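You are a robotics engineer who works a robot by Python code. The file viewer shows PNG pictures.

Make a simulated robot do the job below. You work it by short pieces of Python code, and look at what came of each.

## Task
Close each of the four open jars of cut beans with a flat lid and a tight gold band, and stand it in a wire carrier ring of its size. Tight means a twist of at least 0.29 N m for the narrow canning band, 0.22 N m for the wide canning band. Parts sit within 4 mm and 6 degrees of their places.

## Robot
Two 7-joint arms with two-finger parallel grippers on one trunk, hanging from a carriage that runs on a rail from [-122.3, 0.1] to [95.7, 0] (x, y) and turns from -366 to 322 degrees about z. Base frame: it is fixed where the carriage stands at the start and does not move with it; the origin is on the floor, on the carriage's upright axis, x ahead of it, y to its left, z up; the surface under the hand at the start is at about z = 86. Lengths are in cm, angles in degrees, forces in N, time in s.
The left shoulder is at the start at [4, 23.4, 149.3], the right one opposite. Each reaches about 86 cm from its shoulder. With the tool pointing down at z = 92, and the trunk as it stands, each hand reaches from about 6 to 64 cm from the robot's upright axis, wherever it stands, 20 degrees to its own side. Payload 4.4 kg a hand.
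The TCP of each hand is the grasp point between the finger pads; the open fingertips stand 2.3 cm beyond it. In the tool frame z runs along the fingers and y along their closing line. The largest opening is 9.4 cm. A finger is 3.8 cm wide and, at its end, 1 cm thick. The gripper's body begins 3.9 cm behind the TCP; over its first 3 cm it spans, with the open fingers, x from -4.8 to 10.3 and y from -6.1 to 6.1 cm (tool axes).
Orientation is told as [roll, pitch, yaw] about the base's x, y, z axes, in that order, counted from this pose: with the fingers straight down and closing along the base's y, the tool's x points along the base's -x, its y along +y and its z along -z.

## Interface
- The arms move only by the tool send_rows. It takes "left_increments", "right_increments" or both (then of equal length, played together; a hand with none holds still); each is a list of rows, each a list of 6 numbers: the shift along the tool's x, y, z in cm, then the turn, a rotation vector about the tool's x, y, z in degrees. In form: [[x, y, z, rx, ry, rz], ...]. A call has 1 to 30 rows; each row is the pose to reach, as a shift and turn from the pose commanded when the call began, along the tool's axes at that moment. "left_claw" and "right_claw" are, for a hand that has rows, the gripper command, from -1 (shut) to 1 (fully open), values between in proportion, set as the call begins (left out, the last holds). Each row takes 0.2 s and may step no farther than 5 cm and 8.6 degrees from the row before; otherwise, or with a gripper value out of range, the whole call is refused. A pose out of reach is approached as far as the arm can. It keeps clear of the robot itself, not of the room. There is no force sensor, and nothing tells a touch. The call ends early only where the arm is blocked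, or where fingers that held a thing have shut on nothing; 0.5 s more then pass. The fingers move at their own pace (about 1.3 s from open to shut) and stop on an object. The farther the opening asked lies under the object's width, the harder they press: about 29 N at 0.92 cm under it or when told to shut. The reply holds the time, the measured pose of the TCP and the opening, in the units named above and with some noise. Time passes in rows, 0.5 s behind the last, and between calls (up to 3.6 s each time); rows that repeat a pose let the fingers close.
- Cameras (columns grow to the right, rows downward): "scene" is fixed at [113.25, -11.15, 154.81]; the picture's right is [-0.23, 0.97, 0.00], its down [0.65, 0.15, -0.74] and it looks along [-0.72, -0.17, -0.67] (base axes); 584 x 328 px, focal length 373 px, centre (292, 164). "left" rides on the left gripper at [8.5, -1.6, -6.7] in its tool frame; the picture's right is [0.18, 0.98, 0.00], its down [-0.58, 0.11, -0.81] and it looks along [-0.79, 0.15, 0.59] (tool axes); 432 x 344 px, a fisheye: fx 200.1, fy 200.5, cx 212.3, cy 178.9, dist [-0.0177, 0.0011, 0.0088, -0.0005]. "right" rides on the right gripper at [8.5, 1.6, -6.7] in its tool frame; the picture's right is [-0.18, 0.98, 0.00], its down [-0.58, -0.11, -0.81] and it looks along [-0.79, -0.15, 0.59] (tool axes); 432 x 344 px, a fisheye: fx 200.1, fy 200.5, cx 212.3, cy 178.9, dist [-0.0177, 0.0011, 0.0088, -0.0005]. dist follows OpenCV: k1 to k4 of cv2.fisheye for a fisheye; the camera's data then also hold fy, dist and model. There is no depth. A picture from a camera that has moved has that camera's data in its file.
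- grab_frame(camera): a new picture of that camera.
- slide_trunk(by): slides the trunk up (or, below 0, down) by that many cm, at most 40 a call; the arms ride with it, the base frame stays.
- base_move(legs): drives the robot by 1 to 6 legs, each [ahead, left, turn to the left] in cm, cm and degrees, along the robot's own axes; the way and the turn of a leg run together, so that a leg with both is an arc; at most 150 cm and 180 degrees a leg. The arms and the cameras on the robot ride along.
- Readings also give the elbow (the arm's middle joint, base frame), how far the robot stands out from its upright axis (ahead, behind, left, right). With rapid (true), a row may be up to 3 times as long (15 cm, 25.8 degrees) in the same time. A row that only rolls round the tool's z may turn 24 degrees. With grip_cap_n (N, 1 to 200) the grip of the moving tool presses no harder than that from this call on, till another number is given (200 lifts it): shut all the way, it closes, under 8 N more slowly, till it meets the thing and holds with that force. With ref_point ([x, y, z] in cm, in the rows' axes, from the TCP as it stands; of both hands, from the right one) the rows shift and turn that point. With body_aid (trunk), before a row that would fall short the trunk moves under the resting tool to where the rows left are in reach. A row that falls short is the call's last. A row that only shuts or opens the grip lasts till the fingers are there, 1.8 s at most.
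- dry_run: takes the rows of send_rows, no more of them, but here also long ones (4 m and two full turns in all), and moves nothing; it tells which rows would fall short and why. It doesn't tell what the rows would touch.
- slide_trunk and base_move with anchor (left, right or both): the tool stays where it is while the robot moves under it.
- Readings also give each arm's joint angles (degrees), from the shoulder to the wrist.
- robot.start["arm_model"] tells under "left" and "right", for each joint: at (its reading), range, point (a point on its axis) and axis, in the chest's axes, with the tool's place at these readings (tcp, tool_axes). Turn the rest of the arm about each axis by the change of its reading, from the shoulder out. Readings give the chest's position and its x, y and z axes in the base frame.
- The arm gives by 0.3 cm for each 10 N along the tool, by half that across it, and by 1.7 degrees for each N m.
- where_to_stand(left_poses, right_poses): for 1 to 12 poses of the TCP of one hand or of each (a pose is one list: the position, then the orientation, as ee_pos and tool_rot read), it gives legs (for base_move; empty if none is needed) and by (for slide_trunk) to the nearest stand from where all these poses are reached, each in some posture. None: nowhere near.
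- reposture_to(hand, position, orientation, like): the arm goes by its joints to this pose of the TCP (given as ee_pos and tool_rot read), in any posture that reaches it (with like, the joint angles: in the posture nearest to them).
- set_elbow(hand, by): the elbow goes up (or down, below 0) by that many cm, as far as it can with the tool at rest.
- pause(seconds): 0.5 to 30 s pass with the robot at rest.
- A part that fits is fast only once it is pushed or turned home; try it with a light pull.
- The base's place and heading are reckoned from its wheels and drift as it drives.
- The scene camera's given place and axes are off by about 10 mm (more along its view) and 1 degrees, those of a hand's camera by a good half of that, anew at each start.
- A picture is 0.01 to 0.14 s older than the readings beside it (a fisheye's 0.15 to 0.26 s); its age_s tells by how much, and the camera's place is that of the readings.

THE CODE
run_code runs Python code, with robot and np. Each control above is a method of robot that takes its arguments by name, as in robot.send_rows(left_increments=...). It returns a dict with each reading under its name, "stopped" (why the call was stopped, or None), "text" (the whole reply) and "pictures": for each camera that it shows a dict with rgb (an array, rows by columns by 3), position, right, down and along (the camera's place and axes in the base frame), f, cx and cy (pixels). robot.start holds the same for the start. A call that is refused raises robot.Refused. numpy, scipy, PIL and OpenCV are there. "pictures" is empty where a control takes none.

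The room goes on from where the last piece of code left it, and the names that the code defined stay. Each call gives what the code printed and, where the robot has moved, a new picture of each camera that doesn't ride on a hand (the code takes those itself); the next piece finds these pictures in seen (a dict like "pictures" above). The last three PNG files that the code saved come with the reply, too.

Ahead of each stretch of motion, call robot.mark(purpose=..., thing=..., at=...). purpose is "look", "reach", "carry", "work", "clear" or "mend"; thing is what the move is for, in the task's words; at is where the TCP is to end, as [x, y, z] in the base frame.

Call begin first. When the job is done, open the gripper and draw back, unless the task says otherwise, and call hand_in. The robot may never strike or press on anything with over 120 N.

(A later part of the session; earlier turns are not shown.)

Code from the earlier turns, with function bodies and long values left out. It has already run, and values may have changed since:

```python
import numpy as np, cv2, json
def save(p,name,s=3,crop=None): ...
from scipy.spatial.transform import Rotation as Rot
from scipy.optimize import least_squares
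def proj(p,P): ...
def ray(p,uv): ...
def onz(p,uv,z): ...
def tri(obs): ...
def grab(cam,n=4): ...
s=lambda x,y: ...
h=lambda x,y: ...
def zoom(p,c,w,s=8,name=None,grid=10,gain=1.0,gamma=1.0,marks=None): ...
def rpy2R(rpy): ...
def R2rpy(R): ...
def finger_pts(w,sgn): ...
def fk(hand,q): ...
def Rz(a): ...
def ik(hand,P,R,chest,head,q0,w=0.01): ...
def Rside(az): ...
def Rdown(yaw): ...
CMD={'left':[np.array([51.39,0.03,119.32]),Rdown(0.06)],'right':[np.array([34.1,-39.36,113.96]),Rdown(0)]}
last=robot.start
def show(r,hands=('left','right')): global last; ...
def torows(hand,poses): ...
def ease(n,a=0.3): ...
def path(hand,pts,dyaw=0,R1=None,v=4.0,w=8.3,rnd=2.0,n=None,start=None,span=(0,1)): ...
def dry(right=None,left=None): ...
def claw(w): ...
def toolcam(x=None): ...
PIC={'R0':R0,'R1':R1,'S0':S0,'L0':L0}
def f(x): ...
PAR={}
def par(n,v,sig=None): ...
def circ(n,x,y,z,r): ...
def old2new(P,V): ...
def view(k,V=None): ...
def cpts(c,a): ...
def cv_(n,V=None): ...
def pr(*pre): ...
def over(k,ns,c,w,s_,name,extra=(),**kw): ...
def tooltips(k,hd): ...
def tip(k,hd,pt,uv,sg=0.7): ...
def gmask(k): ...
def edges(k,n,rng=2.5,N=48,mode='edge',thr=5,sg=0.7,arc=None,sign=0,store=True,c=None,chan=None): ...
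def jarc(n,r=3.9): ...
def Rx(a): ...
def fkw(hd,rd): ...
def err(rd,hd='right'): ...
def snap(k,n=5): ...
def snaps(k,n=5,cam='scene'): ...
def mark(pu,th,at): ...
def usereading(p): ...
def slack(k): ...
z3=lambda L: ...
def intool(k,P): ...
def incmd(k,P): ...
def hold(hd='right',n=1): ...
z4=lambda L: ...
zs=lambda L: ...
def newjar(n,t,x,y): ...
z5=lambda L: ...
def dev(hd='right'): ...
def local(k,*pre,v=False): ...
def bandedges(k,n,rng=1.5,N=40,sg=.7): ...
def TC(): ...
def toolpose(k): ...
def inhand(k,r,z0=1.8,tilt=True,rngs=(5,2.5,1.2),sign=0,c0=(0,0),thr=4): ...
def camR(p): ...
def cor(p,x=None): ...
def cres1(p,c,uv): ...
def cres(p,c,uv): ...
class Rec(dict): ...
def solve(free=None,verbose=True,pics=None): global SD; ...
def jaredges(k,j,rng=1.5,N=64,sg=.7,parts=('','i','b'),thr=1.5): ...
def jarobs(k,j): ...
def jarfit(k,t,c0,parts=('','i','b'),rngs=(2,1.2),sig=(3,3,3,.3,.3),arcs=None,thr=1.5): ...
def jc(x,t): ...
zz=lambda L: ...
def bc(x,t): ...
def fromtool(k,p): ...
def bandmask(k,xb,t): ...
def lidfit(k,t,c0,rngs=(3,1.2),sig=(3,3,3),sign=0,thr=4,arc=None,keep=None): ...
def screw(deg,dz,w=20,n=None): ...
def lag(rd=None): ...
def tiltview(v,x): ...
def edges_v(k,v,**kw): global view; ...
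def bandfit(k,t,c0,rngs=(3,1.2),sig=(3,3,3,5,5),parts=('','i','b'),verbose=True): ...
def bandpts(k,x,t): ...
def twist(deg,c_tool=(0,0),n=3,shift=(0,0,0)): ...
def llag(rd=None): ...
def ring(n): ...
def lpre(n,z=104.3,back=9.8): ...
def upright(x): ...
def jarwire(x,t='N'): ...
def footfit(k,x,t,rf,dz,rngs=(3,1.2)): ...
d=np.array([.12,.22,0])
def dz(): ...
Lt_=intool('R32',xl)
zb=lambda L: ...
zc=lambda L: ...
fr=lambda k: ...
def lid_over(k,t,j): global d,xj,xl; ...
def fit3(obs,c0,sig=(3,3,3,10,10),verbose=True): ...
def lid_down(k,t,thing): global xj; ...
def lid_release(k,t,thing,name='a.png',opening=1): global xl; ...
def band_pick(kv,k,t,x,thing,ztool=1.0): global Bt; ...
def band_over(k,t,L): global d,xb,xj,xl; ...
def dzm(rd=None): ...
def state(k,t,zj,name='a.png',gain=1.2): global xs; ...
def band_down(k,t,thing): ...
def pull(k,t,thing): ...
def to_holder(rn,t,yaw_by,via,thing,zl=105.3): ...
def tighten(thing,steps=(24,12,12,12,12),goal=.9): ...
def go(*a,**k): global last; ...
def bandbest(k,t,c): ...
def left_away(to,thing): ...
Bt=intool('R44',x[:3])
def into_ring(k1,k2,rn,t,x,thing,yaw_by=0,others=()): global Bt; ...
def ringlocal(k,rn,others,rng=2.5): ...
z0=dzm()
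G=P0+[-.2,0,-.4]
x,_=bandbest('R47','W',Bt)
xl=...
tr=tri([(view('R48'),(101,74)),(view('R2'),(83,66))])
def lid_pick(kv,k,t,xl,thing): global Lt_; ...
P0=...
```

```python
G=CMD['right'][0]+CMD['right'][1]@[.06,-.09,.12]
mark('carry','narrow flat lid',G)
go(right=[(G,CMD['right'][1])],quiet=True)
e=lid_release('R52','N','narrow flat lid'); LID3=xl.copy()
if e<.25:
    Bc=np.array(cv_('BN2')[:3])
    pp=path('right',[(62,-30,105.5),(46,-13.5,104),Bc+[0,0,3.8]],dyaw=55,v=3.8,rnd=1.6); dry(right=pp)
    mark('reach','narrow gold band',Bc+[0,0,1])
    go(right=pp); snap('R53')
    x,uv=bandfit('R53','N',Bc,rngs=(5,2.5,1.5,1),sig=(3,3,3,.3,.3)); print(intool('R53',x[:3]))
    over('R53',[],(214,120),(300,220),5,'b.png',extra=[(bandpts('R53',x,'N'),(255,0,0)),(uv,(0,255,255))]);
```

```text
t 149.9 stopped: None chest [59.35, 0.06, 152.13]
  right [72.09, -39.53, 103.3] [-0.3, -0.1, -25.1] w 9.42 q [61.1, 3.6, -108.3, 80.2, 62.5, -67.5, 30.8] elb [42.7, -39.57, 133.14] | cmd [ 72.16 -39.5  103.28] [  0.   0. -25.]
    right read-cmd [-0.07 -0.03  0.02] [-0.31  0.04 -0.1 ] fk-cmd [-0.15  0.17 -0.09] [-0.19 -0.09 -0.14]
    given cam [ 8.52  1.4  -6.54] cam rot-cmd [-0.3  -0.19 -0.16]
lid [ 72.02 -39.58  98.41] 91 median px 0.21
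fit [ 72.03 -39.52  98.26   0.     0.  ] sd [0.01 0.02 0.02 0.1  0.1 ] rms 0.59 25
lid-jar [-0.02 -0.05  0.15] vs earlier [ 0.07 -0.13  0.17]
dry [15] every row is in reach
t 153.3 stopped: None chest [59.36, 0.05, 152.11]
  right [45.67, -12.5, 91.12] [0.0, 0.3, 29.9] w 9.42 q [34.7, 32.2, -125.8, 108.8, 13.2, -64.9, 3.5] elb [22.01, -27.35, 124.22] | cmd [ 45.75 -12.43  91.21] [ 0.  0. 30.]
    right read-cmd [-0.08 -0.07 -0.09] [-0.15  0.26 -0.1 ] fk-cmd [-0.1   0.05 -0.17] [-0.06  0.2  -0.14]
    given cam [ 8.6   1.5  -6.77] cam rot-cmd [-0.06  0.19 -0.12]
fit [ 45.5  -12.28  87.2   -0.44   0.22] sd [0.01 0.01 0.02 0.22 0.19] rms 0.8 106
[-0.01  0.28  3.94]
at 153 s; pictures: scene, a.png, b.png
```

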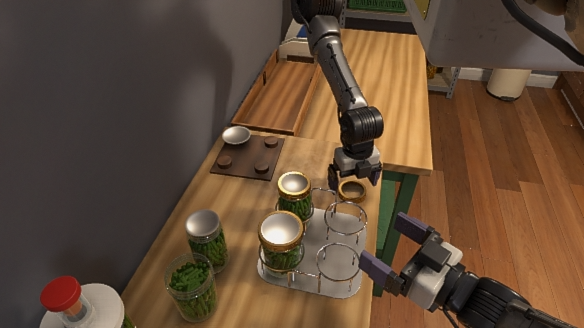

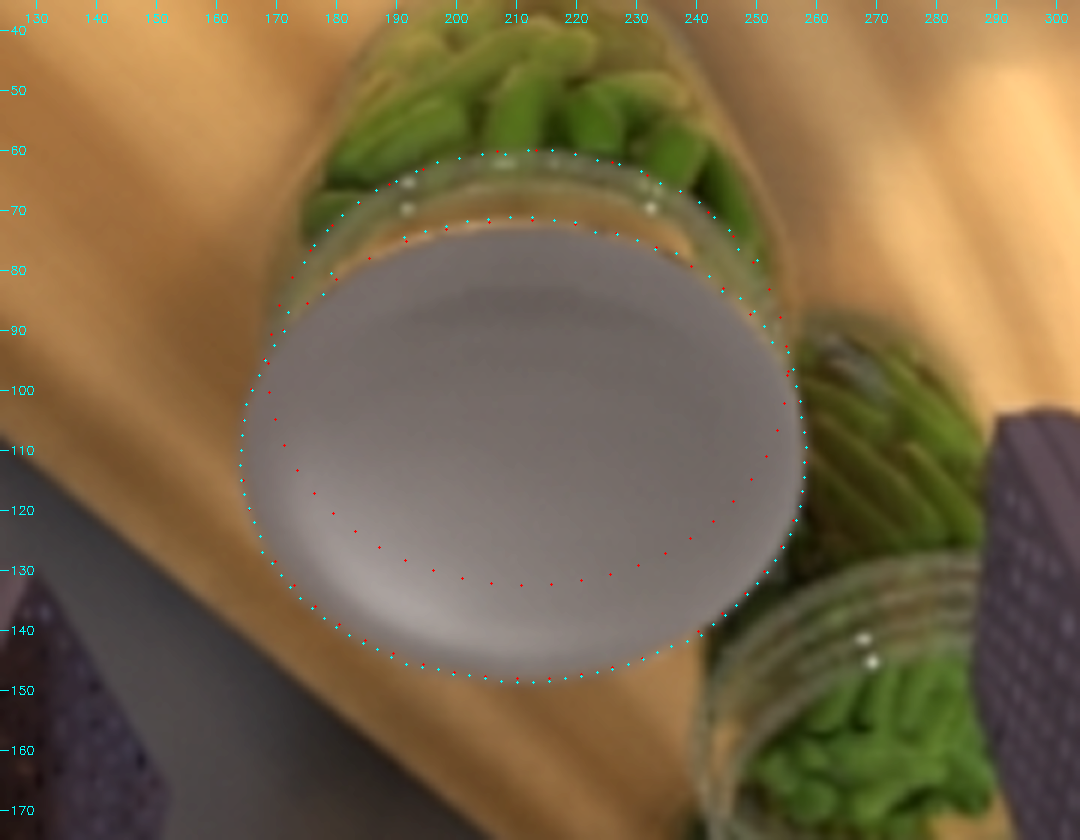

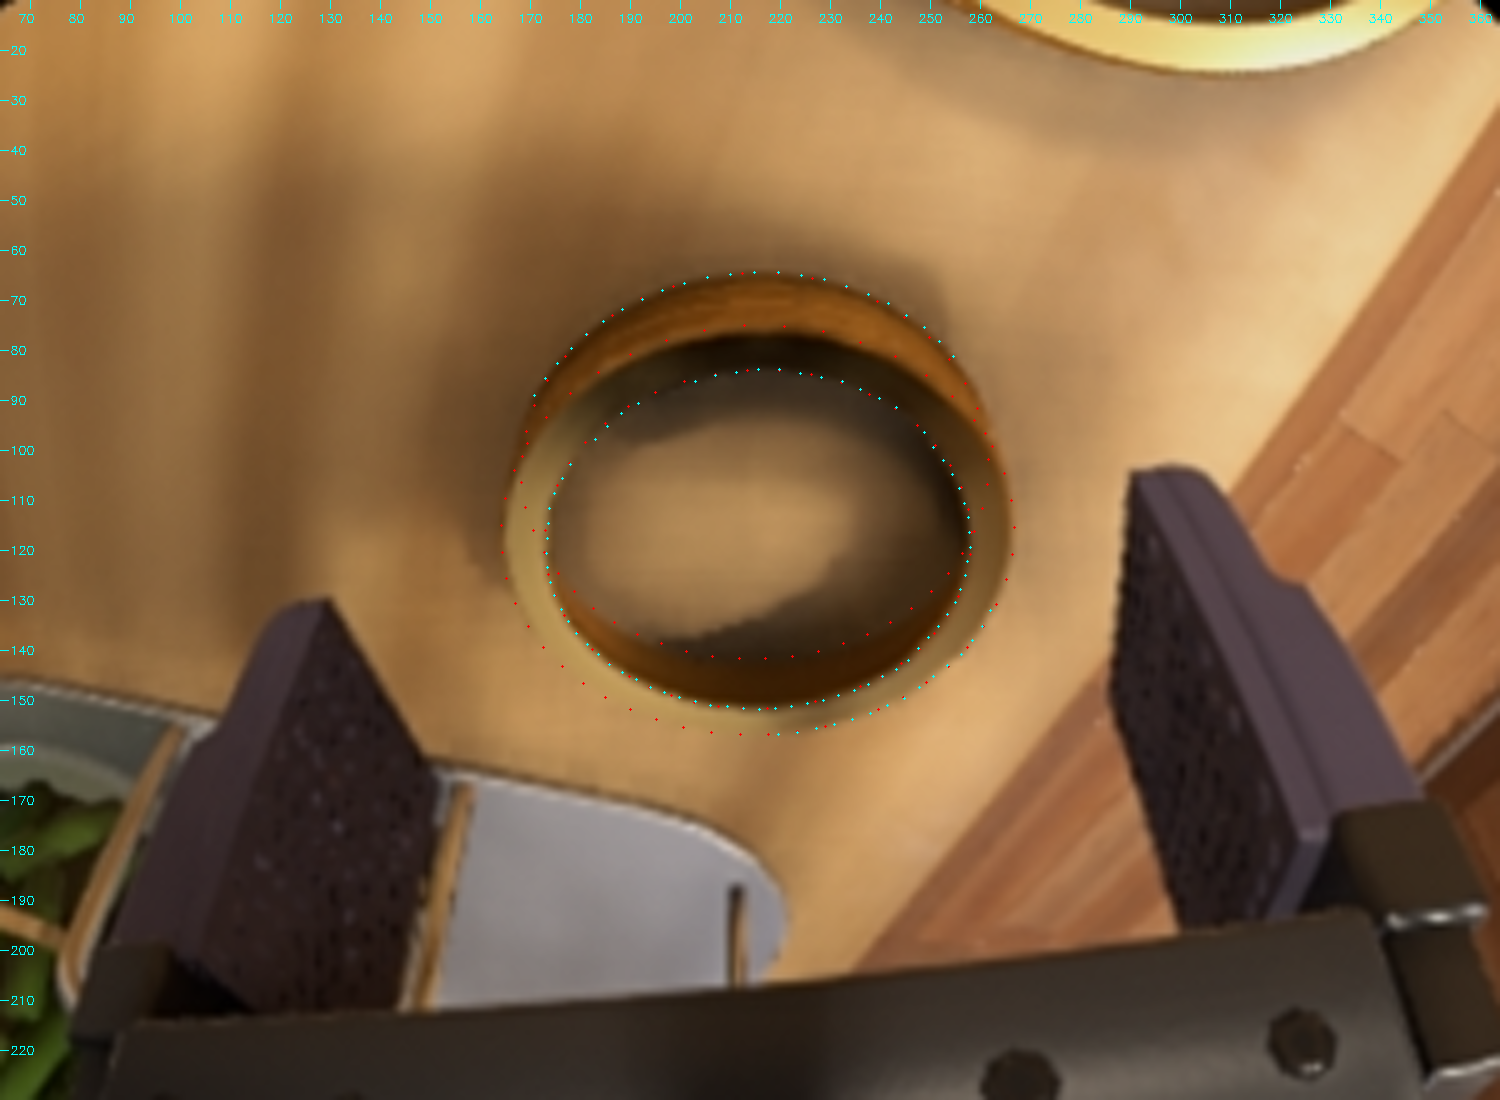

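```python
if band_pick('R53','R54','N',x,'narrow gold band',ztool=.95):
    Rt=Rdown(130); Pv=LID3+[.1,0,1.2+1.75]-Rt@Bt; P0=CMD['right'][0]
    pp=path('right',[P0+[0,-.5,16.5],(65,-33,105.2),Pv],dyaw=100,v=3.8,rnd=1.6,span=(.08,.98)); dry(right=pp)
    mark('carry','narrow gold band',Pv-[0,0,2.4])
    go(right=pp); snap('R55'); band_over('R55','N',LID3)
```

```text
t 154.8 stopped: None chest [59.34, 0.04, 152.13]
  right [45.57, -12.26, 88.31] [0.0, 0.0, 29.8] w 9.38 q [32.5, 30.7, -125.4, 102.7, 12.4, -60.9, 3.3] elb [22.65, -26.46, 122.97] | cmd [ 45.62 -12.18  88.23] [ 0.  0. 30.]
    right read-cmd [-0.05 -0.08  0.08] [ 0.  -0.  -0.2] fk-cmd [-0.11 -0.01 -0.02] [-0.06  0.   -0.22]
t 156.4 stopped: None chest [59.33, 0.04, 152.11]
  right [45.53, -12.16, 88.27] [0.1, -0.1, 30.0] w 7.22 q [32.5, 30.8, -125.5, 102.8, 12.4, -60.9, 3.2] elb [22.69, -26.33, 122.91] | cmd [ 45.62 -12.18  88.23] [ 0.  0. 30.]
    right read-cmd [-0.09  0.02  0.04] [ 0.14 -0.04  0.  ] fk-cmd [-0.24  0.06 -0.02] [ 0.03  0.07 -0.09]
    given cam [ 8.56  1.43 -6.72] cam rot-cmd [ 0.05 -0.05 -0.08]
fit [ 45.6  -12.18  87.54  -0.17   0.27] sd [0.01 0.01 0.01 0.19 0.16] rms 0.73 105
band in tool [-0.1  -0.01  0.73]
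dry [17] every row is in reach
t 160.2 stopped: None chest [59.45, -0.0, 152.39]
  right [72.23, -39.75, 101.89] [0.2, -0.1, 130.1] w 7.22 q [68.2, -1.3, -121.6, 76.9, 72.4, -56.8, -121.6] elb [45.63, -40.96, 137.21] | cmd [ 72.17 -39.66 102.09] [  0.   0. 130.]
    right read-cmd [ 0.06 -0.09 -0.2 ] [-0.05  0.22  0.1 ] fk-cmd [ 0.07 -0.02 -0.02] [0.01 0.25 0.05]
    given cam [ 8.61  1.76 -6.8 ] cam rot-cmd [-0.    0.43 -0.06]
fit [ 72.13 -39.73 101.21  -0.44   0.25] sd [0.01 0.01 0.01 0.16 0.18] rms 0.91 110
lid [ 72.03 -39.47  98.29] 51 median px 0.19
fit [ 72.05 -39.51  98.04  -0.    -0.  ] sd [0.02 0.01 0.02 0.1  0.1 ] rms 0.5 24
lid [-0.37 -0.11  3.68] jar [-0.33 -0.09  3.93] band [-0.11 -0.    0.76] [-0.1  -0.01  0.73]
d [-0.09  0.25 -2.94]
["right joints allow a turn about the tool's z of: [340.0, -50.0]"]
at 160 s; pictures: scene, a.png, b.png
```

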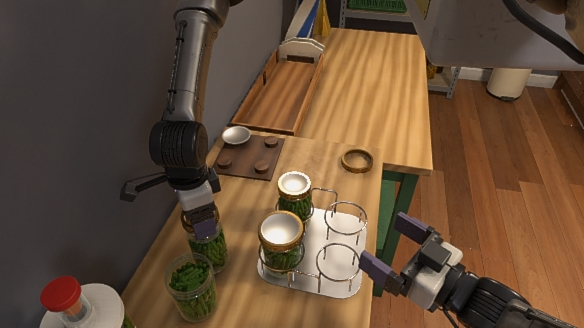

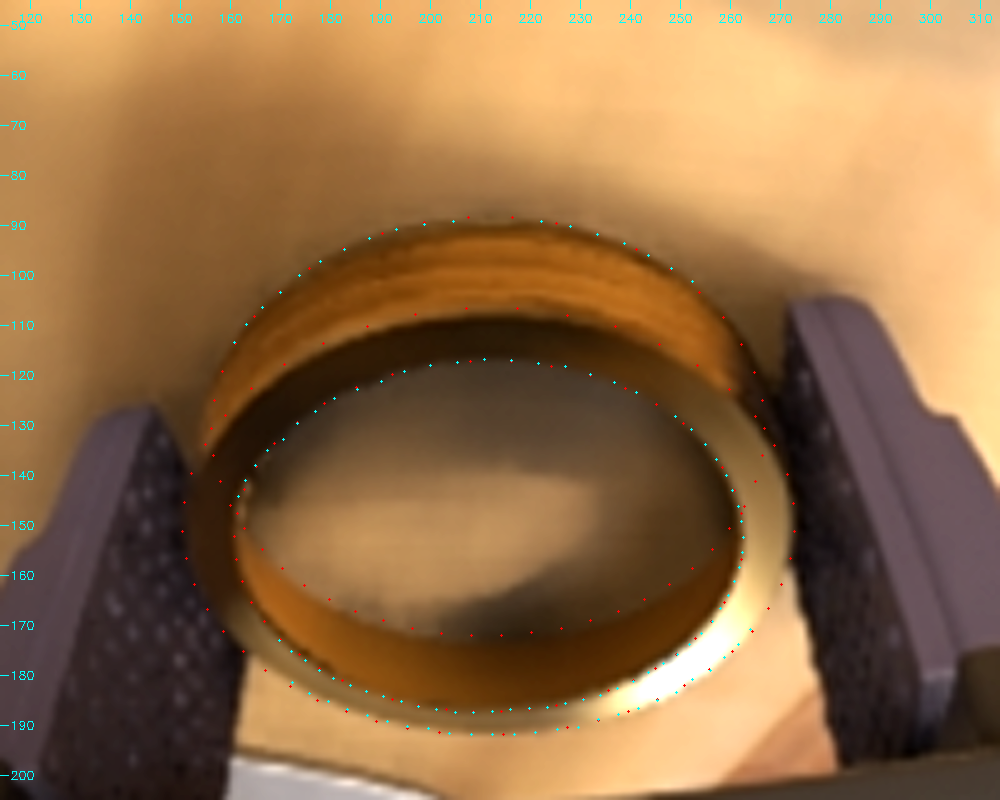

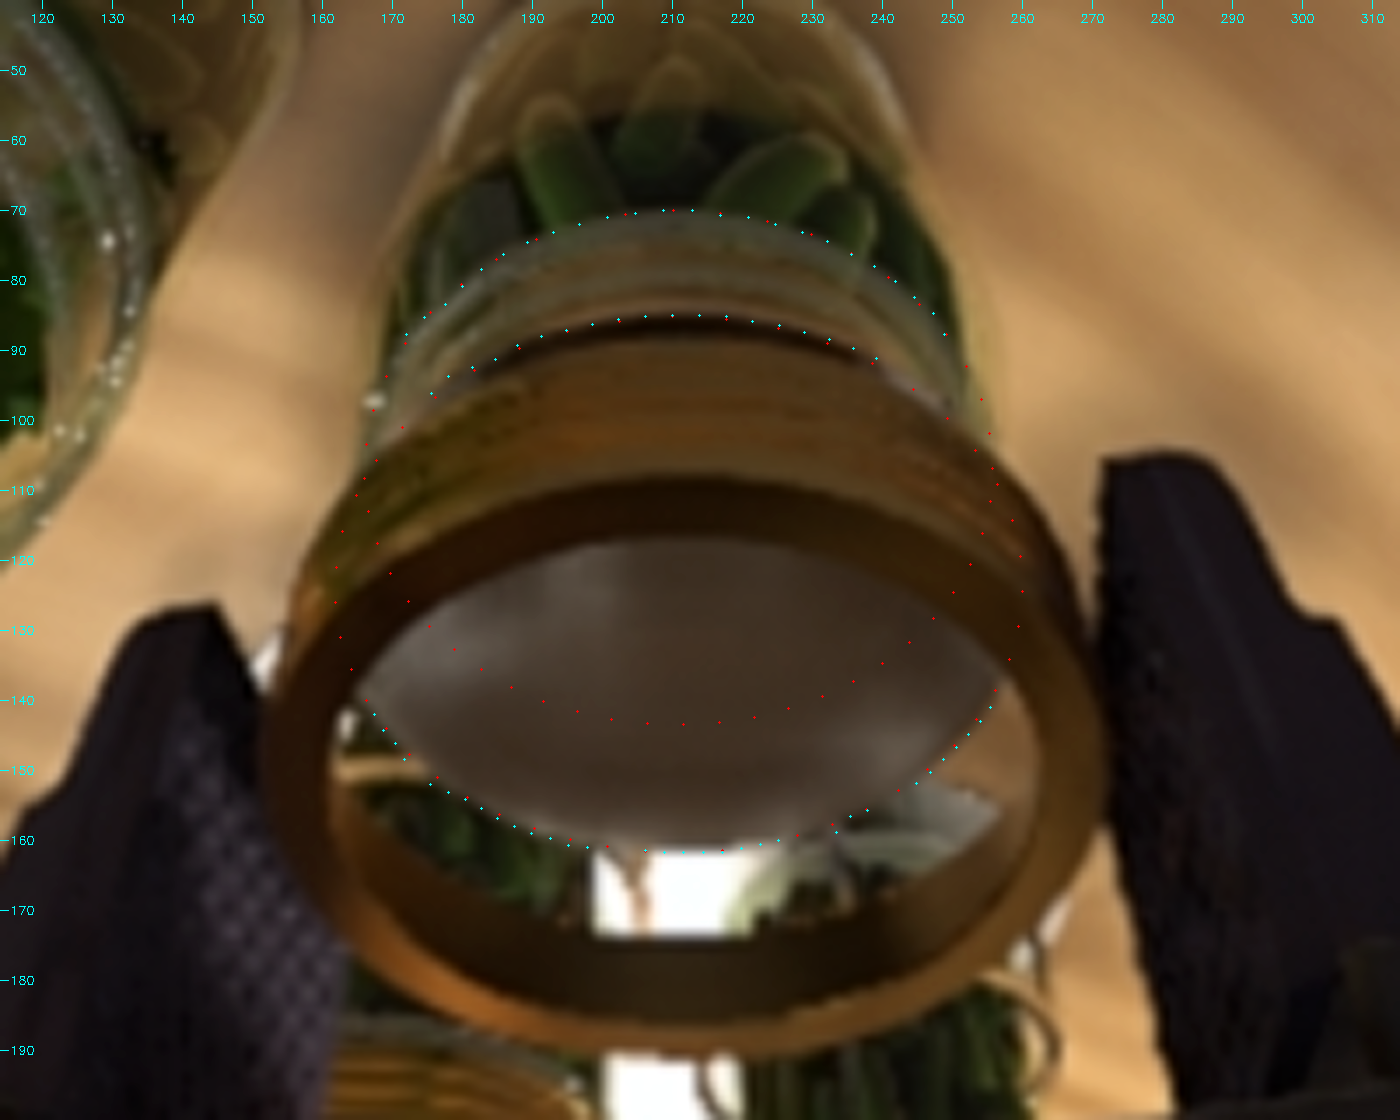

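```python
d[2]+=.05
band_down('R56','N','narrow gold band'); snaps('S56');
```

```text
t 161.7 stopped: None chest [59.47, -0.01, 152.39]
  right [72.12, -39.43, 100.48] [-0.1, 0.2, 129.9] w 7.23 q [66.5, -1.6, -122.1, 75.1, 71.3, -55.5, -121.8] elb [45.73, -40.32, 135.91] | cmd [ 72.08 -39.41 100.33] [  0.   0. 130.]
    right read-cmd [ 0.04 -0.02  0.15] [-0.09 -0.21 -0.1 ] fk-cmd [ 0.09 -0.05  0.26] [-0.12 -0.16 -0.08]
give 0.3158420440878871
    right read-cmd [ 0.04 -0.02  0.15] [-0.09 -0.21 -0.1 ] fk-cmd [ 0.09 -0.05  0.26] [-0.12 -0.16 -0.08]
    given cam [ 8.46  1.82 -6.63] cam rot-cmd [ 0.04 -0.15 -0.13]
fit [ 71.77 -39.14  99.19  -0.95   1.15] sd [0.01 0.02 0.02 0.28 0.32] rms 1.21 78
fit [ 71.78 -39.15  98.82  -0.01  -0.01] sd [0.02 0.02 0.05 0.1  0.1 ] rms 1.04 16
band [-0.44 -0.01  1.29] above rim 0.37
at 162 s; pictures: scene, a.png
```

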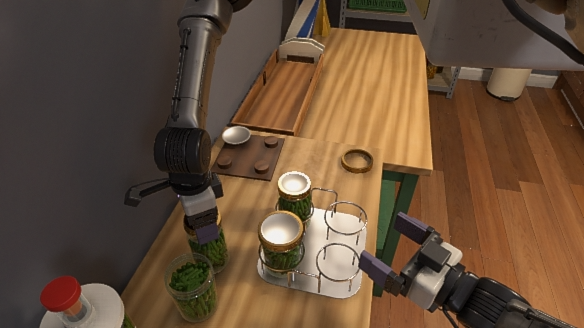

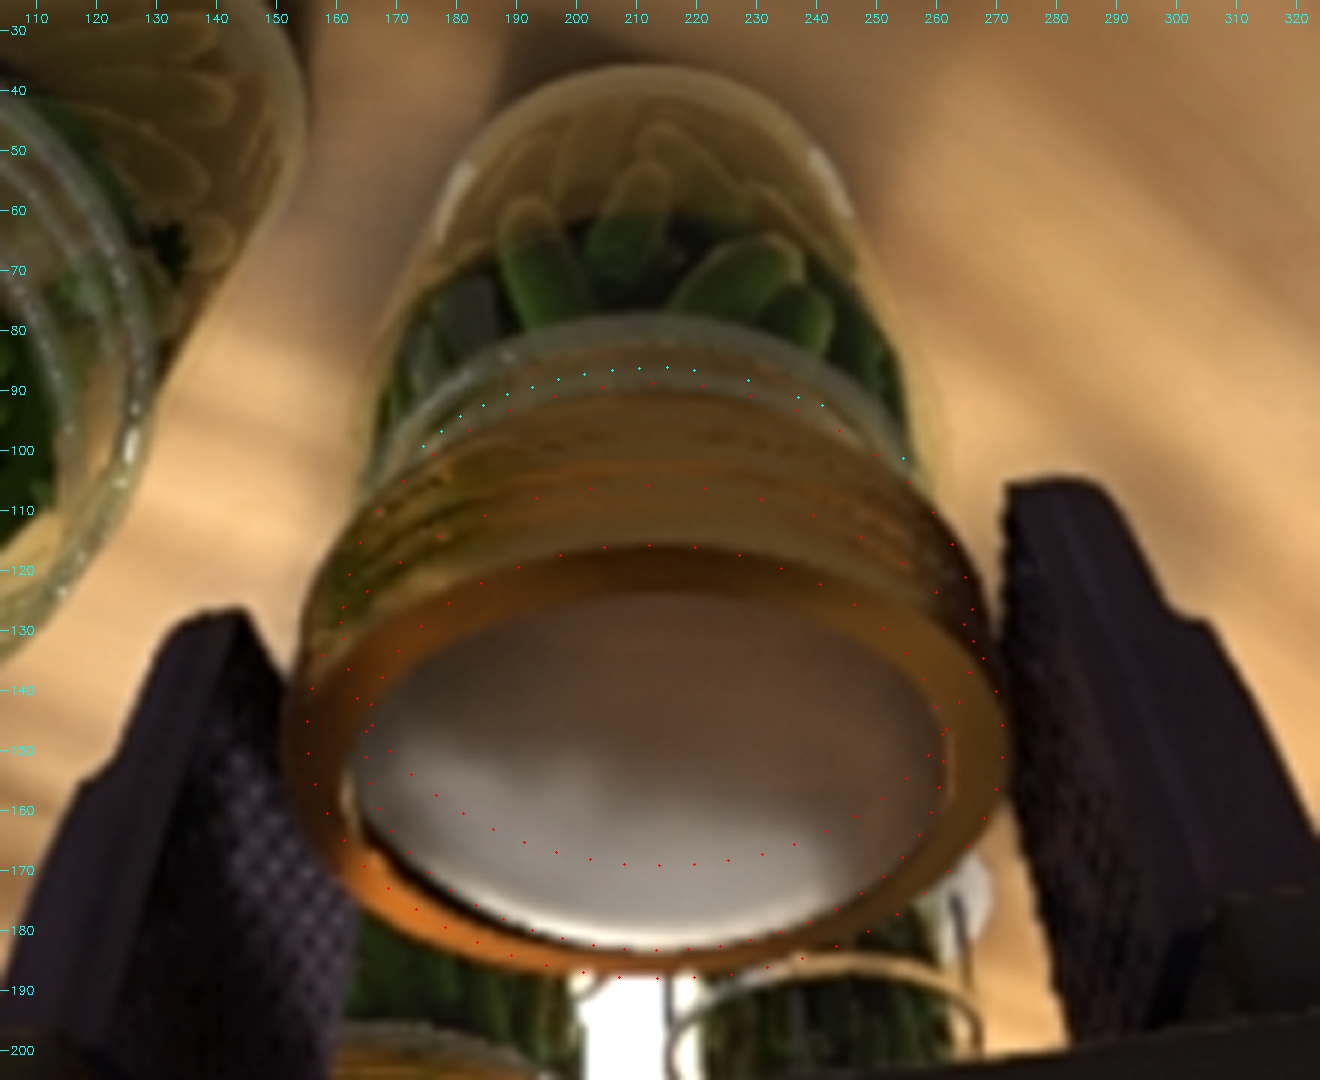

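```python
z6=lambda L:np.array(L)/6+[104,25]
v=view('R56')
obs=[(v,0,PAR['BNi'],z6([(350,740),(400,672),(500,617),(650,591),(790,612),(900,675),(955,750),(900,860),(780,930),(650,953),(520,938),(420,893)]),.7),
     (v,PAR['tz']-PAR['BNz'],PAR['BNr'],z6([(380,505),(450,445),(540,405),(650,391),(760,405),(860,455),(935,520)]),.7),
     (v,0,PAR['BNr'],z6([(350,895),(430,945),(540,972),(650,975),(780,960),(900,903),(980,825)]),.7)]
x=fit3(obs,fromtool('R56',Bt)); x,uv=bandfit('R56','N',x,rngs=(1.5,1),sig=(3,3,3,10,10)); t_,R_=toolpose('R56'); print('band',intool('R56',x[:3]),'tilt in tool',R_.T@[x[3],x[4],0]); XB=x
xj,uvj=jarfit('R56','N',[72.05,-39.5,98.2],parts=('b',),sig=(3,3,.02,.1,.1),rngs=(3,1.2)); print('jar',intool('R56',xj))
cf,uvf=footfit('R56',np.r_[xj,0,0],'N',3.56,-12.15); print('foot',cf)
e=z6([(357,770),(385,840),(450,895),(540,935),(650,950),(770,930),(860,885)])
for z in(1.0,1.4,1.8,2.2): print(z,np.array([intool('R56',p) for p in onz(v,e,t_[2]-z)])[:,:2].ravel())
over('R56',[[*(xj+[0,0,.2]),PAR['LNr']]],(214,125),(160,150),8,'a.png',gain=1.6,extra=[(bandpts('R56',x,'N'),(0,255,0)),(uvj,(0,255,255))]);
snaps('L56',cam='left'); u=proj(view('L56'),xj)[0]; zoom(PIC['L56'],u,(70,56),16,'b.png',gain=1.6); u=proj(view('S56'),xj)[0]; zoom(PIC['S56'],u,(60,60),14,'c.png',gain=1.8);
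```

```text
fit [ 71.91 -39.23  99.66  -4.87  -4.88] sd [0.03 0.04 0.05 0.52 0.55] rms 0.98 26
fit [ 71.91 -39.28  99.71  -5.35  -5.35] sd [0.01 0.01 0.02 0.16 0.17] rms 0.93 91
band [-0.25 -0.03  0.77] tilt in tool [ 0.67  7.54 -0.01]
fit [ 71.96 -39.38  98.2   -0.     0.  ] sd [0.02 0.01 0.02 0.1  0.1 ] rms 0.42 23
jar [-0.14  0.    2.28]
foot [ 71.82 -39.05  86.05   3.56]
1.0 [ 0.61 -2.69 -0.42 -2.78 -1.42 -2.4  -2.31 -1.64 -2.82 -0.49 -2.7   0.89 -2.08  1.92]
1.4 [ 0.23 -2.91 -0.85 -3.   -1.9  -2.6  -2.83 -1.8  -3.37 -0.59 -3.25  0.85 -2.6   1.94]
1.8 [-0.15 -3.12 -1.29 -3.22 -2.39 -2.8  -3.36 -1.96 -3.93 -0.69 -3.79  0.82 -3.11  1.96]
2.2 [-0.53 -3.34 -1.72 -3.44 -2.87 -3.   -3.89 -2.12 -4.48 -0.8  -4.34  0.79 -3.63  1.98]
at 162 s; pictures: a.png, b.png, c.png
```

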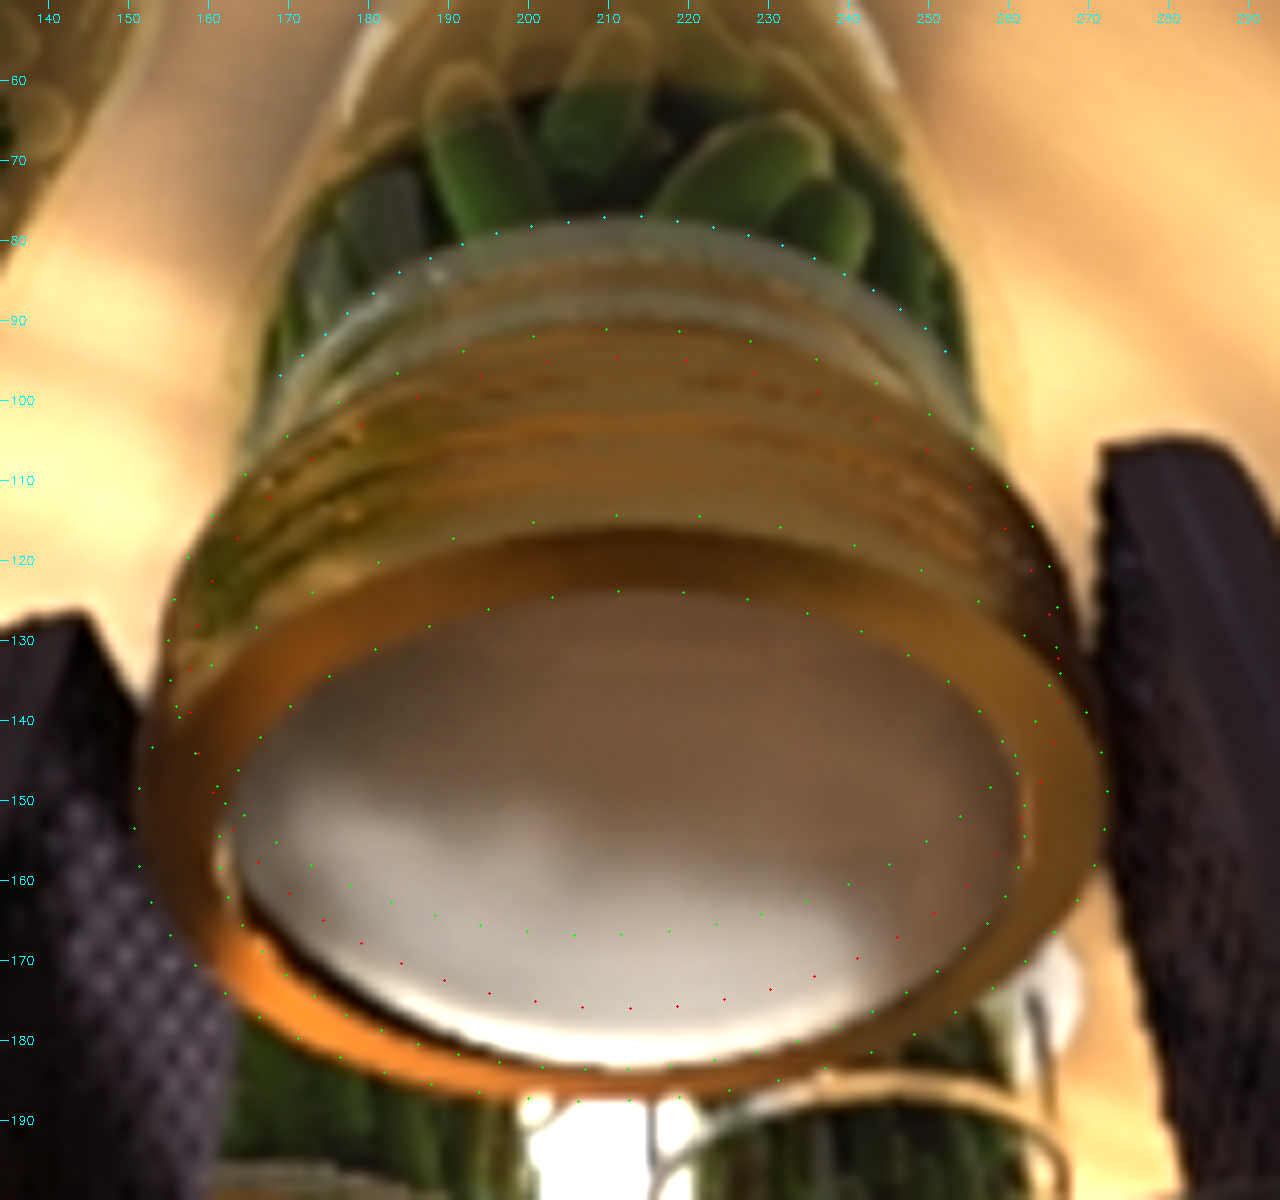

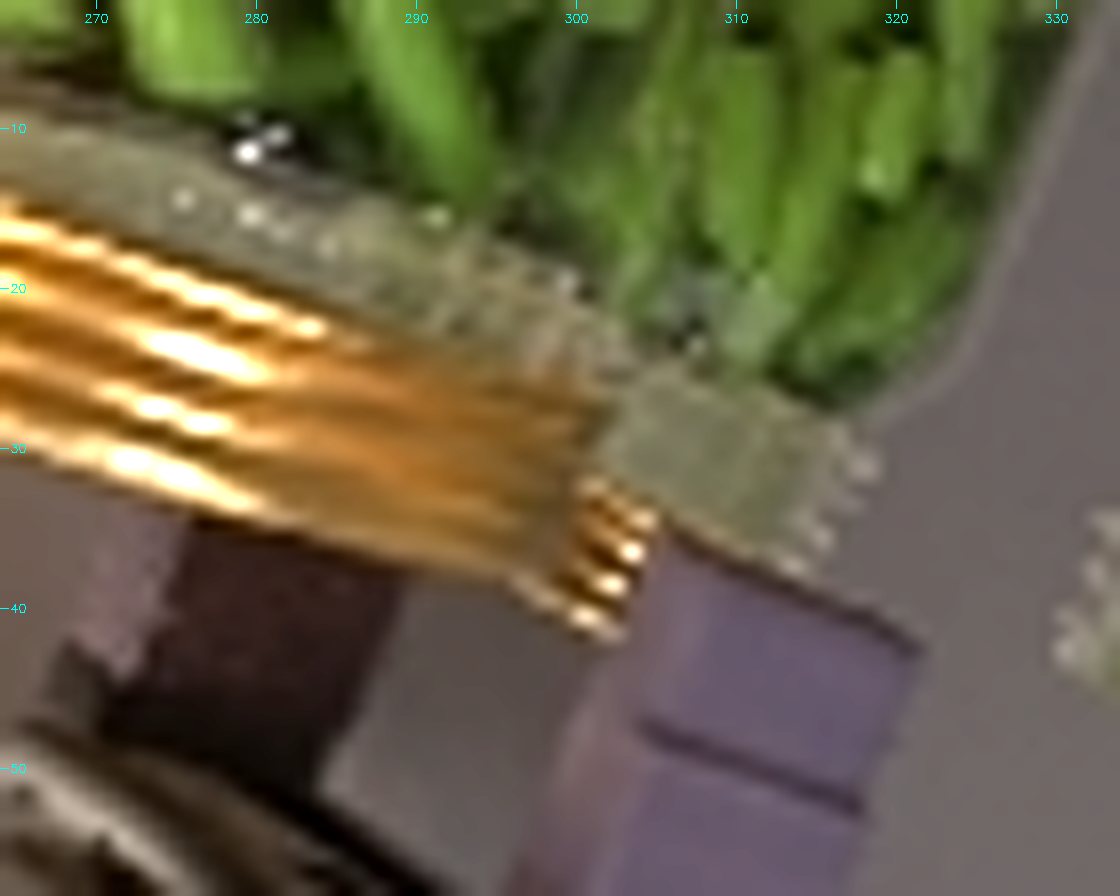

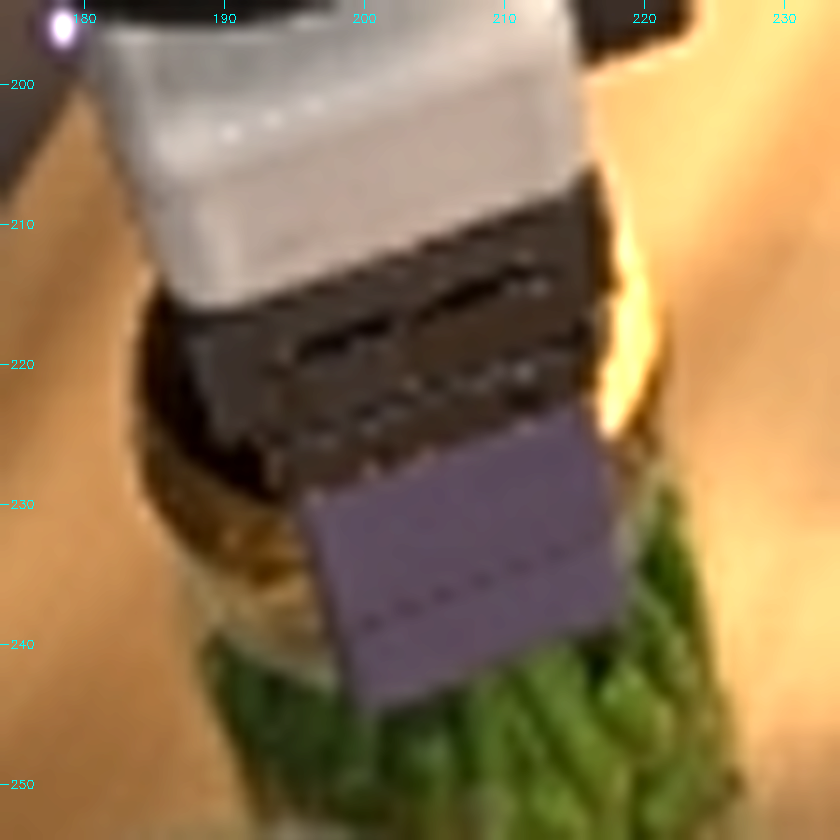

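```python
G=CMD['right'][0]+[0,0,.6]
mark('mend','narrow gold band',G)
go(right=path('right',[G],v=.25)); snap('R57')
x,uv=bandfit('R57','N',np.r_[fromtool('R57',intool('R56',XB[:3])),XB[3:]],rngs=(2.5,1.5,1),sig=(3,3,3,10,10)); t_,R_=toolpose('R57'); print('band',intool('R57',x[:3]),'tilt in tool',R_.T@[x[3],x[4],0]); XB=x
xj,uvj=jarfit('R57','N',[72.05,-39.5,98.2],parts=('b',),sig=(3,3,.02,.1,.1),rngs=(3,1.2)); print('jar',intool('R57',xj))
over('R57',[[*(xj+[0,0,.2]),PAR['LNr']]],(214,125),(160,150),8,'a.png',gain=1.6,extra=[(bandpts('R57',x,'N'),(0,255,0)),(uvj,(0,255,255))]);
```

```text
t 162.7 stopped: None chest [59.46, -0.0, 152.39]
  right [72.02, -39.5, 100.87] [0.1, -0.1, 129.9] w 7.22 q [66.9, -1.4, -121.9, 75.8, 71.4, -56.1, -121.6] elb [45.49, -40.42, 136.14] | cmd [ 72.08 -39.41 100.93] [  0.   0. 130.]
    right read-cmd [-0.06 -0.09 -0.06] [ 0.01  0.14 -0.1 ] fk-cmd [-0.   -0.03  0.05] [-0.09  0.12 -0.05]
    given cam [ 8.57  1.7  -6.65] cam rot-cmd [-0.09  0.22 -0.09]
fit [ 71.86 -39.37 100.18  -7.26  -6.12] sd [0.01 0.01 0.02 0.15 0.16] rms 0.9 95
band [-0.23  0.    0.7 ] tilt in tool [0.04 9.49 0.03]
fit [ 71.98 -39.32  98.2   -0.    -0.  ] sd [0.02 0.01 0.02 0.1  0.1 ] rms 0.53 24
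jar [-0.18 -0.12  2.68]
at 163 s; pictures: scene, a.png
```

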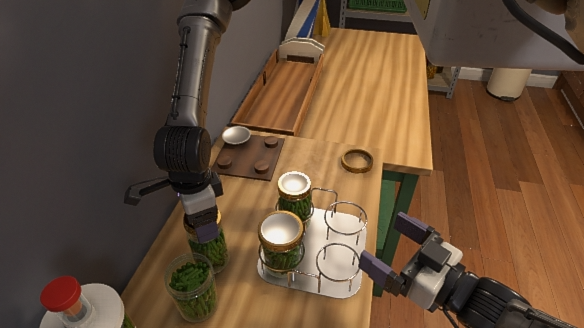

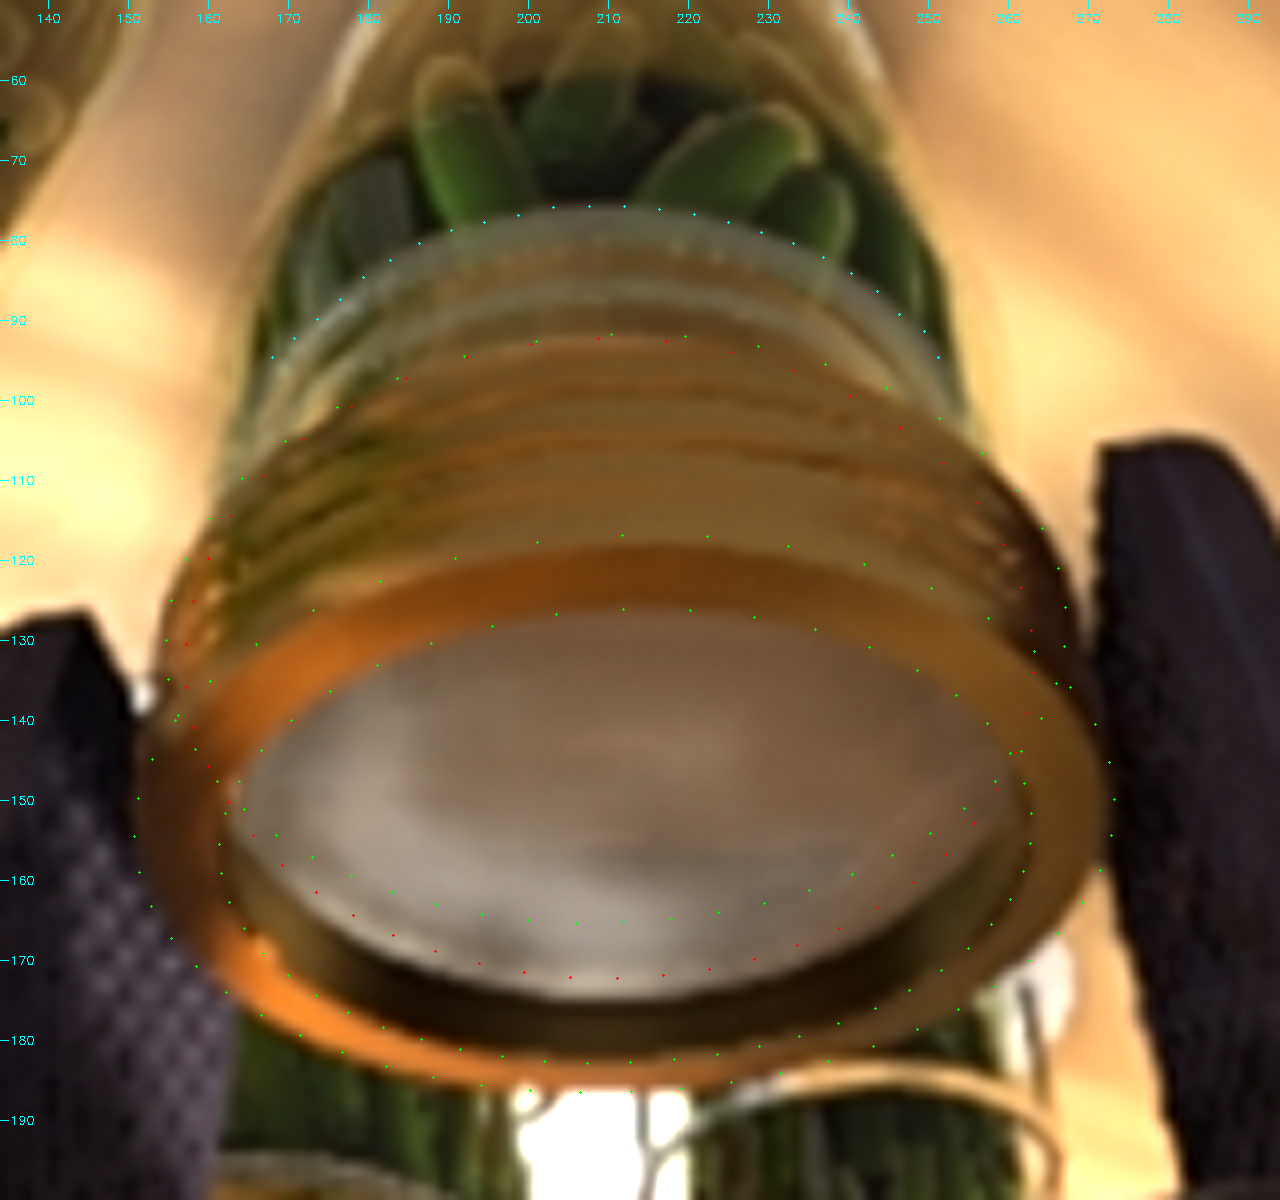

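```python
P0,R0_=[c.copy() for c in CMD['right']]; piv=P0+R0_@[3.45,0,1.87]; rv=-np.array([XB[3],XB[4],0])
pp=[]
for f_,sh,up in((0,.12,0),(.2,.17,0),(.5,.17,.05),(.8,.17,.2),(1,.17,.45),(1,.17,.6)):
    Q=Rot.from_rotvec(rv*f_,degrees=True).as_matrix(); pp.append((piv+Q@(P0-piv)+R0_@[-sh,-.06,0]+[0,0,up],Q@R0_))
dry(right=pp); mark('mend','narrow gold band',pp[-1][0])
go(right=pp); snap('R58'); snaps('S58')
x,uv=bandfit('R58','N',fromtool('R58',intool('R57',XB[:3])),rngs=(2.5,1.5,1),sig=(3,3,3,10,10)); print('band',intool('R58',x[:3])); XB=x
xj,uvj=jarfit('R58','N',[72.05,-39.5,98.2],parts=('b',),sig=(3,3,.02,.1,.1),rngs=(3,1.2))
over('R58',[[*(xj+[0,0,.2]),PAR['LNr']]],(214,125),(160,150),8,'a.png',gain=1.6,extra=[(bandpts('R58',x,'N'),(0,255,0)),(uvj,(0,255,255))]);
u=proj(view('S58'),xj)[0]; over('S58',[[*(xj+[0,0,.2]),PAR['LNr']]],u,(60,60),14,'c.png',gain=1.8);
```

```text
dry [6] every row is in reach
t 164.1 stopped: None chest [59.46, -0.0, 152.39]
  right [72.16, -39.63, 101.95] [0.2, -9.6, 129.9] w 7.22 q [66.6, -3.3, -119.1, 70.1, 82.8, -63.8, -131.3] elb [46.92, -40.03, 136.01] | cmd [ 72.25 -39.51 102.08] [  0.03  -9.49 130.  ]
    right read-cmd [-0.09 -0.12 -0.13] [-0.03  0.2  -0.07] fk-cmd [-0.06 -0.05  0.02] [ 0.03  0.17 -0.03]
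    given cam [ 8.49  1.82 -6.63] cam rot-cmd [ 0.09  0.23 -0.05]
fit [ 71.84 -39.37 101.28   0.35   0.6 ] sd [0.01 0.02 0.02 0.16 0.15] rms 0.98 97
band [-0.27 -0.    0.73]
fit [ 71.83 -39.37  98.2   -0.    -0.  ] sd [0.02 0.01 0.02 0.1  0.1 ] rms 0.47 25
at 164 s; pictures: scene, a.png, c.png
```

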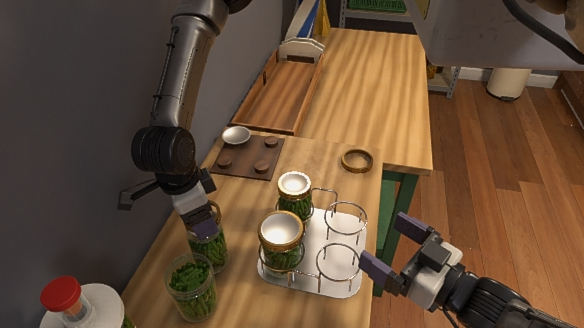

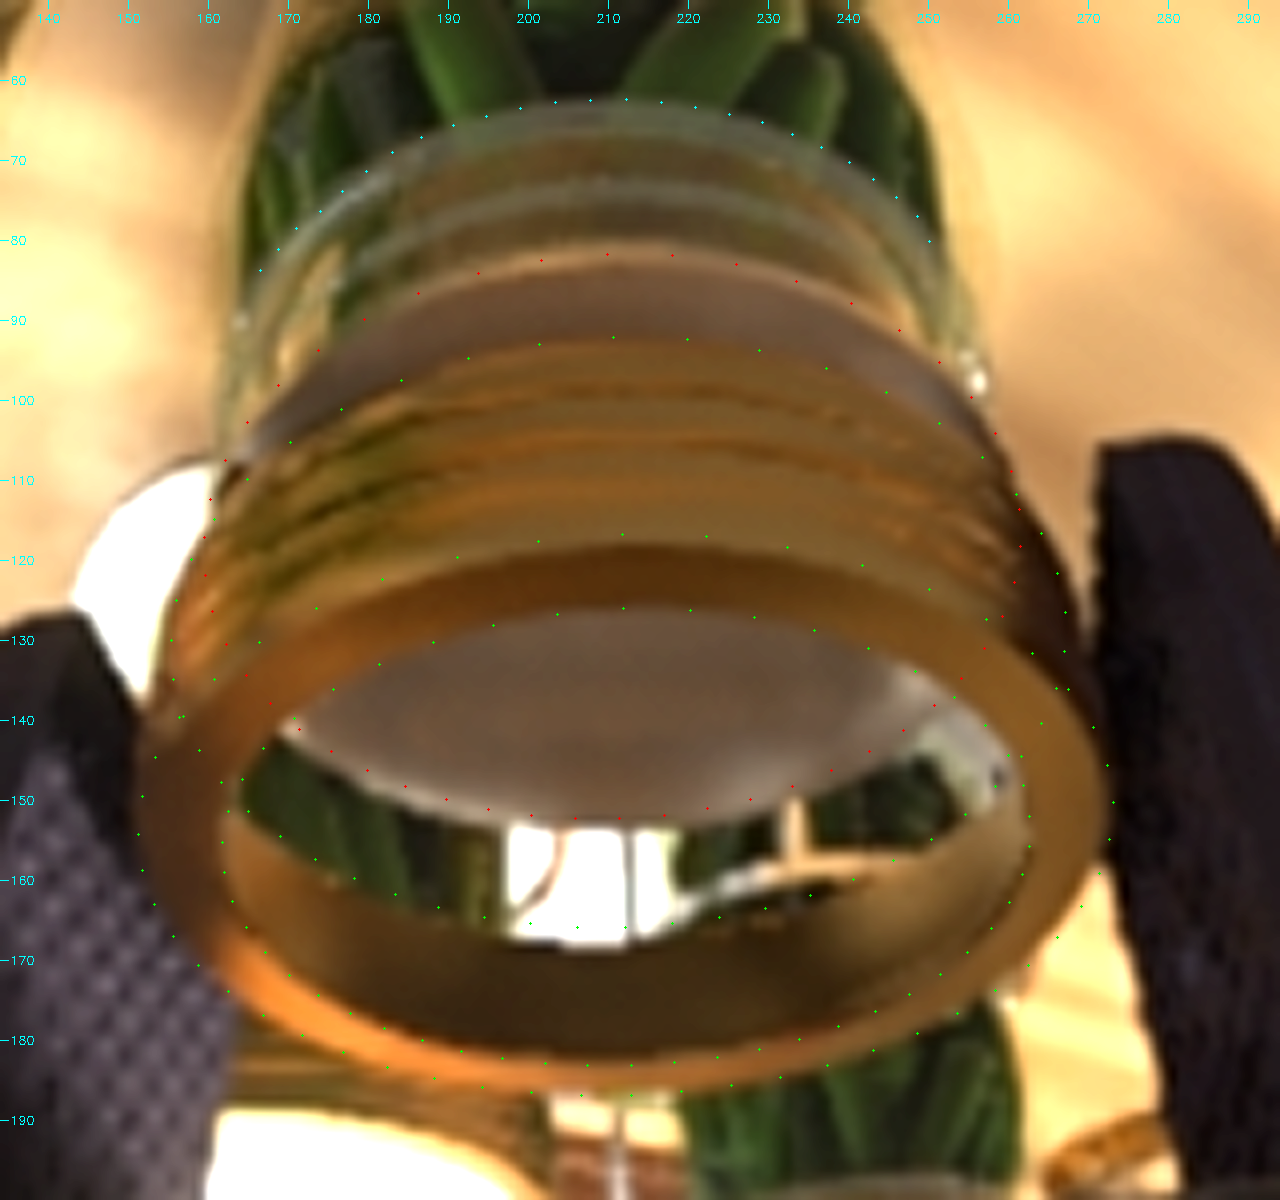

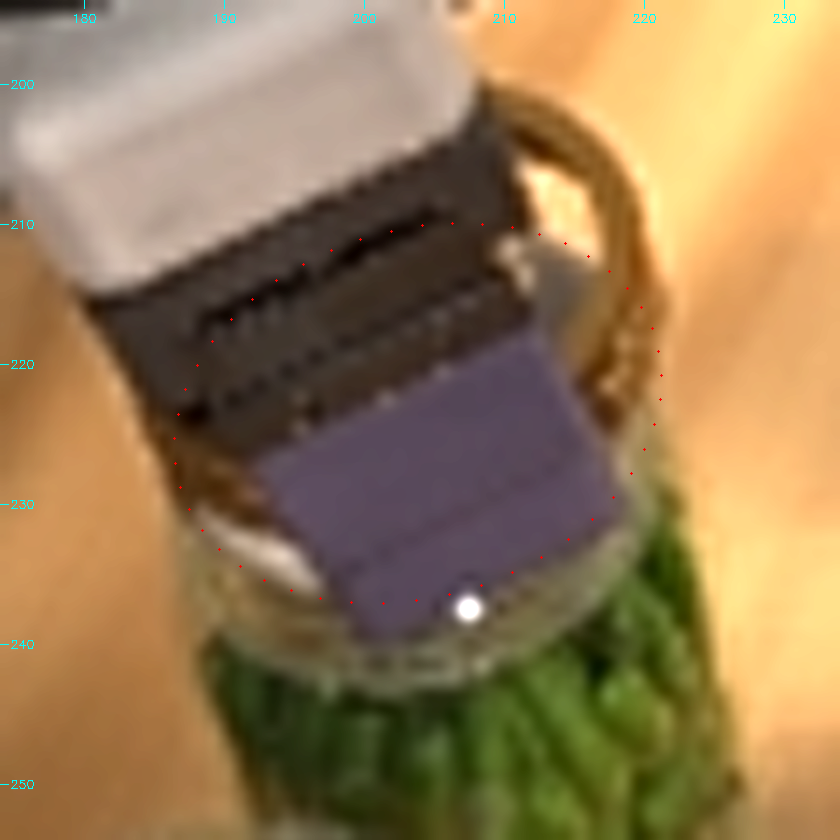

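```python
def lid2(k,t,c0,xb,zs=3):
    x=np.array(c0,float); c0=x.copy(); v=view(k); keep=bandmask(k,xb,t); r=PAR[f'L{t}r']
    for rng in(2.5,1.5):
        near=keep(edges(k,None,rng,N=120,c=[x[0],x[1],x[2]-.06,r],store=False,sign=-1,thr=2,arc=(0,50),chan=(1,0,0)))
        far=keep(edges(k,None,rng,N=120,c=[x[0],x[1],x[2]+.06,r],store=False,thr=4,arc=(100,180)))
        uv=np.vstack([near,far])
        o=least_squares(lambda x:np.r_[cres(v,[*x,r,PAR['Lt']],uv)/.3,np.repeat((x-c0)/np.array([3,3,zs])/10,100)],x,loss='cauchy'); x=o.x
    print('lid',x,len(near),len(far),'median px',(np.median(np.abs(o.fun[:len(uv)]))*.3).round(2)); return x,uv
xl,uvl=lid2('R58','N',xj+[0,0,.2],XB[:3])
xj2,uvj=jarfit('R58','N',xl-[0,0,.17],parts=('b',),sig=(3,3,.02,.1,.1),rngs=(2,1.2))
Q=Rot.from_rotvec([XB[3],XB[4],0],degrees=True).as_matrix(); xbb=XB[:3]+Q@[0,0,-1.76]
ax=Rdown(130); print('lid - band bottom',(xl-xbb)@ax,'jar - band bottom',(xj2-xbb)@ax,(xj-xbb)@ax)
over('R58',[[*xl,PAR['LNr']]],(214,125),(160,150),8,'a.png',gain=1.3,extra=[(uvl,(0,255,255))]);
for k,t,c0,b in(('R55','N',[72.05,-39.5,98.4],(-.105,0,.745)),('R19','N',[57.8,-24.39,111.2],(.02,0,.885)),('R38','W',[60.03,-37.55,97.75],(0,0,.875))):
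    try:
        x_,_=lid2(k,t,c0,fromtool(k,b)); print(k,'lid',intool(k,x_),'band',b)
    except Exception as ex: print(k,ex)
zoom(PIC['R55'],(212,85),(60,30),16,'b.png',gain=2);
```

```text
lid [ 71.98 -39.59  98.72] 27 37 median px 0.17
fit [ 71.91 -39.53  98.54   0.01   0.01] sd [0.02 0.01 0.02 0.1  0.1 ] rms 0.47 24
lid - band bottom [0.28 0.03 0.81] jar - band bottom [0.19 0.04 0.98] [ 0.02 -0.    1.32]
lid [ 72.15 -39.67  98.46] 18 43 median px 0.13
R55 lid [-0.14 -0.07  3.51] band (-0.105, 0, 0.745)
lid [ 57.71 -24.36 111.11] 27 45 median px 0.28
R19 lid [-0.11 -0.19  3.79] band (0.02, 0, 0.885)
lid [ 60.14 -37.7   97.86] 14 52 median px 0.16
R38 lid [ 0.16 -0.12  3.58] band (0, 0, 0.875)
at 164 s; pictures: a.png, b.png
```

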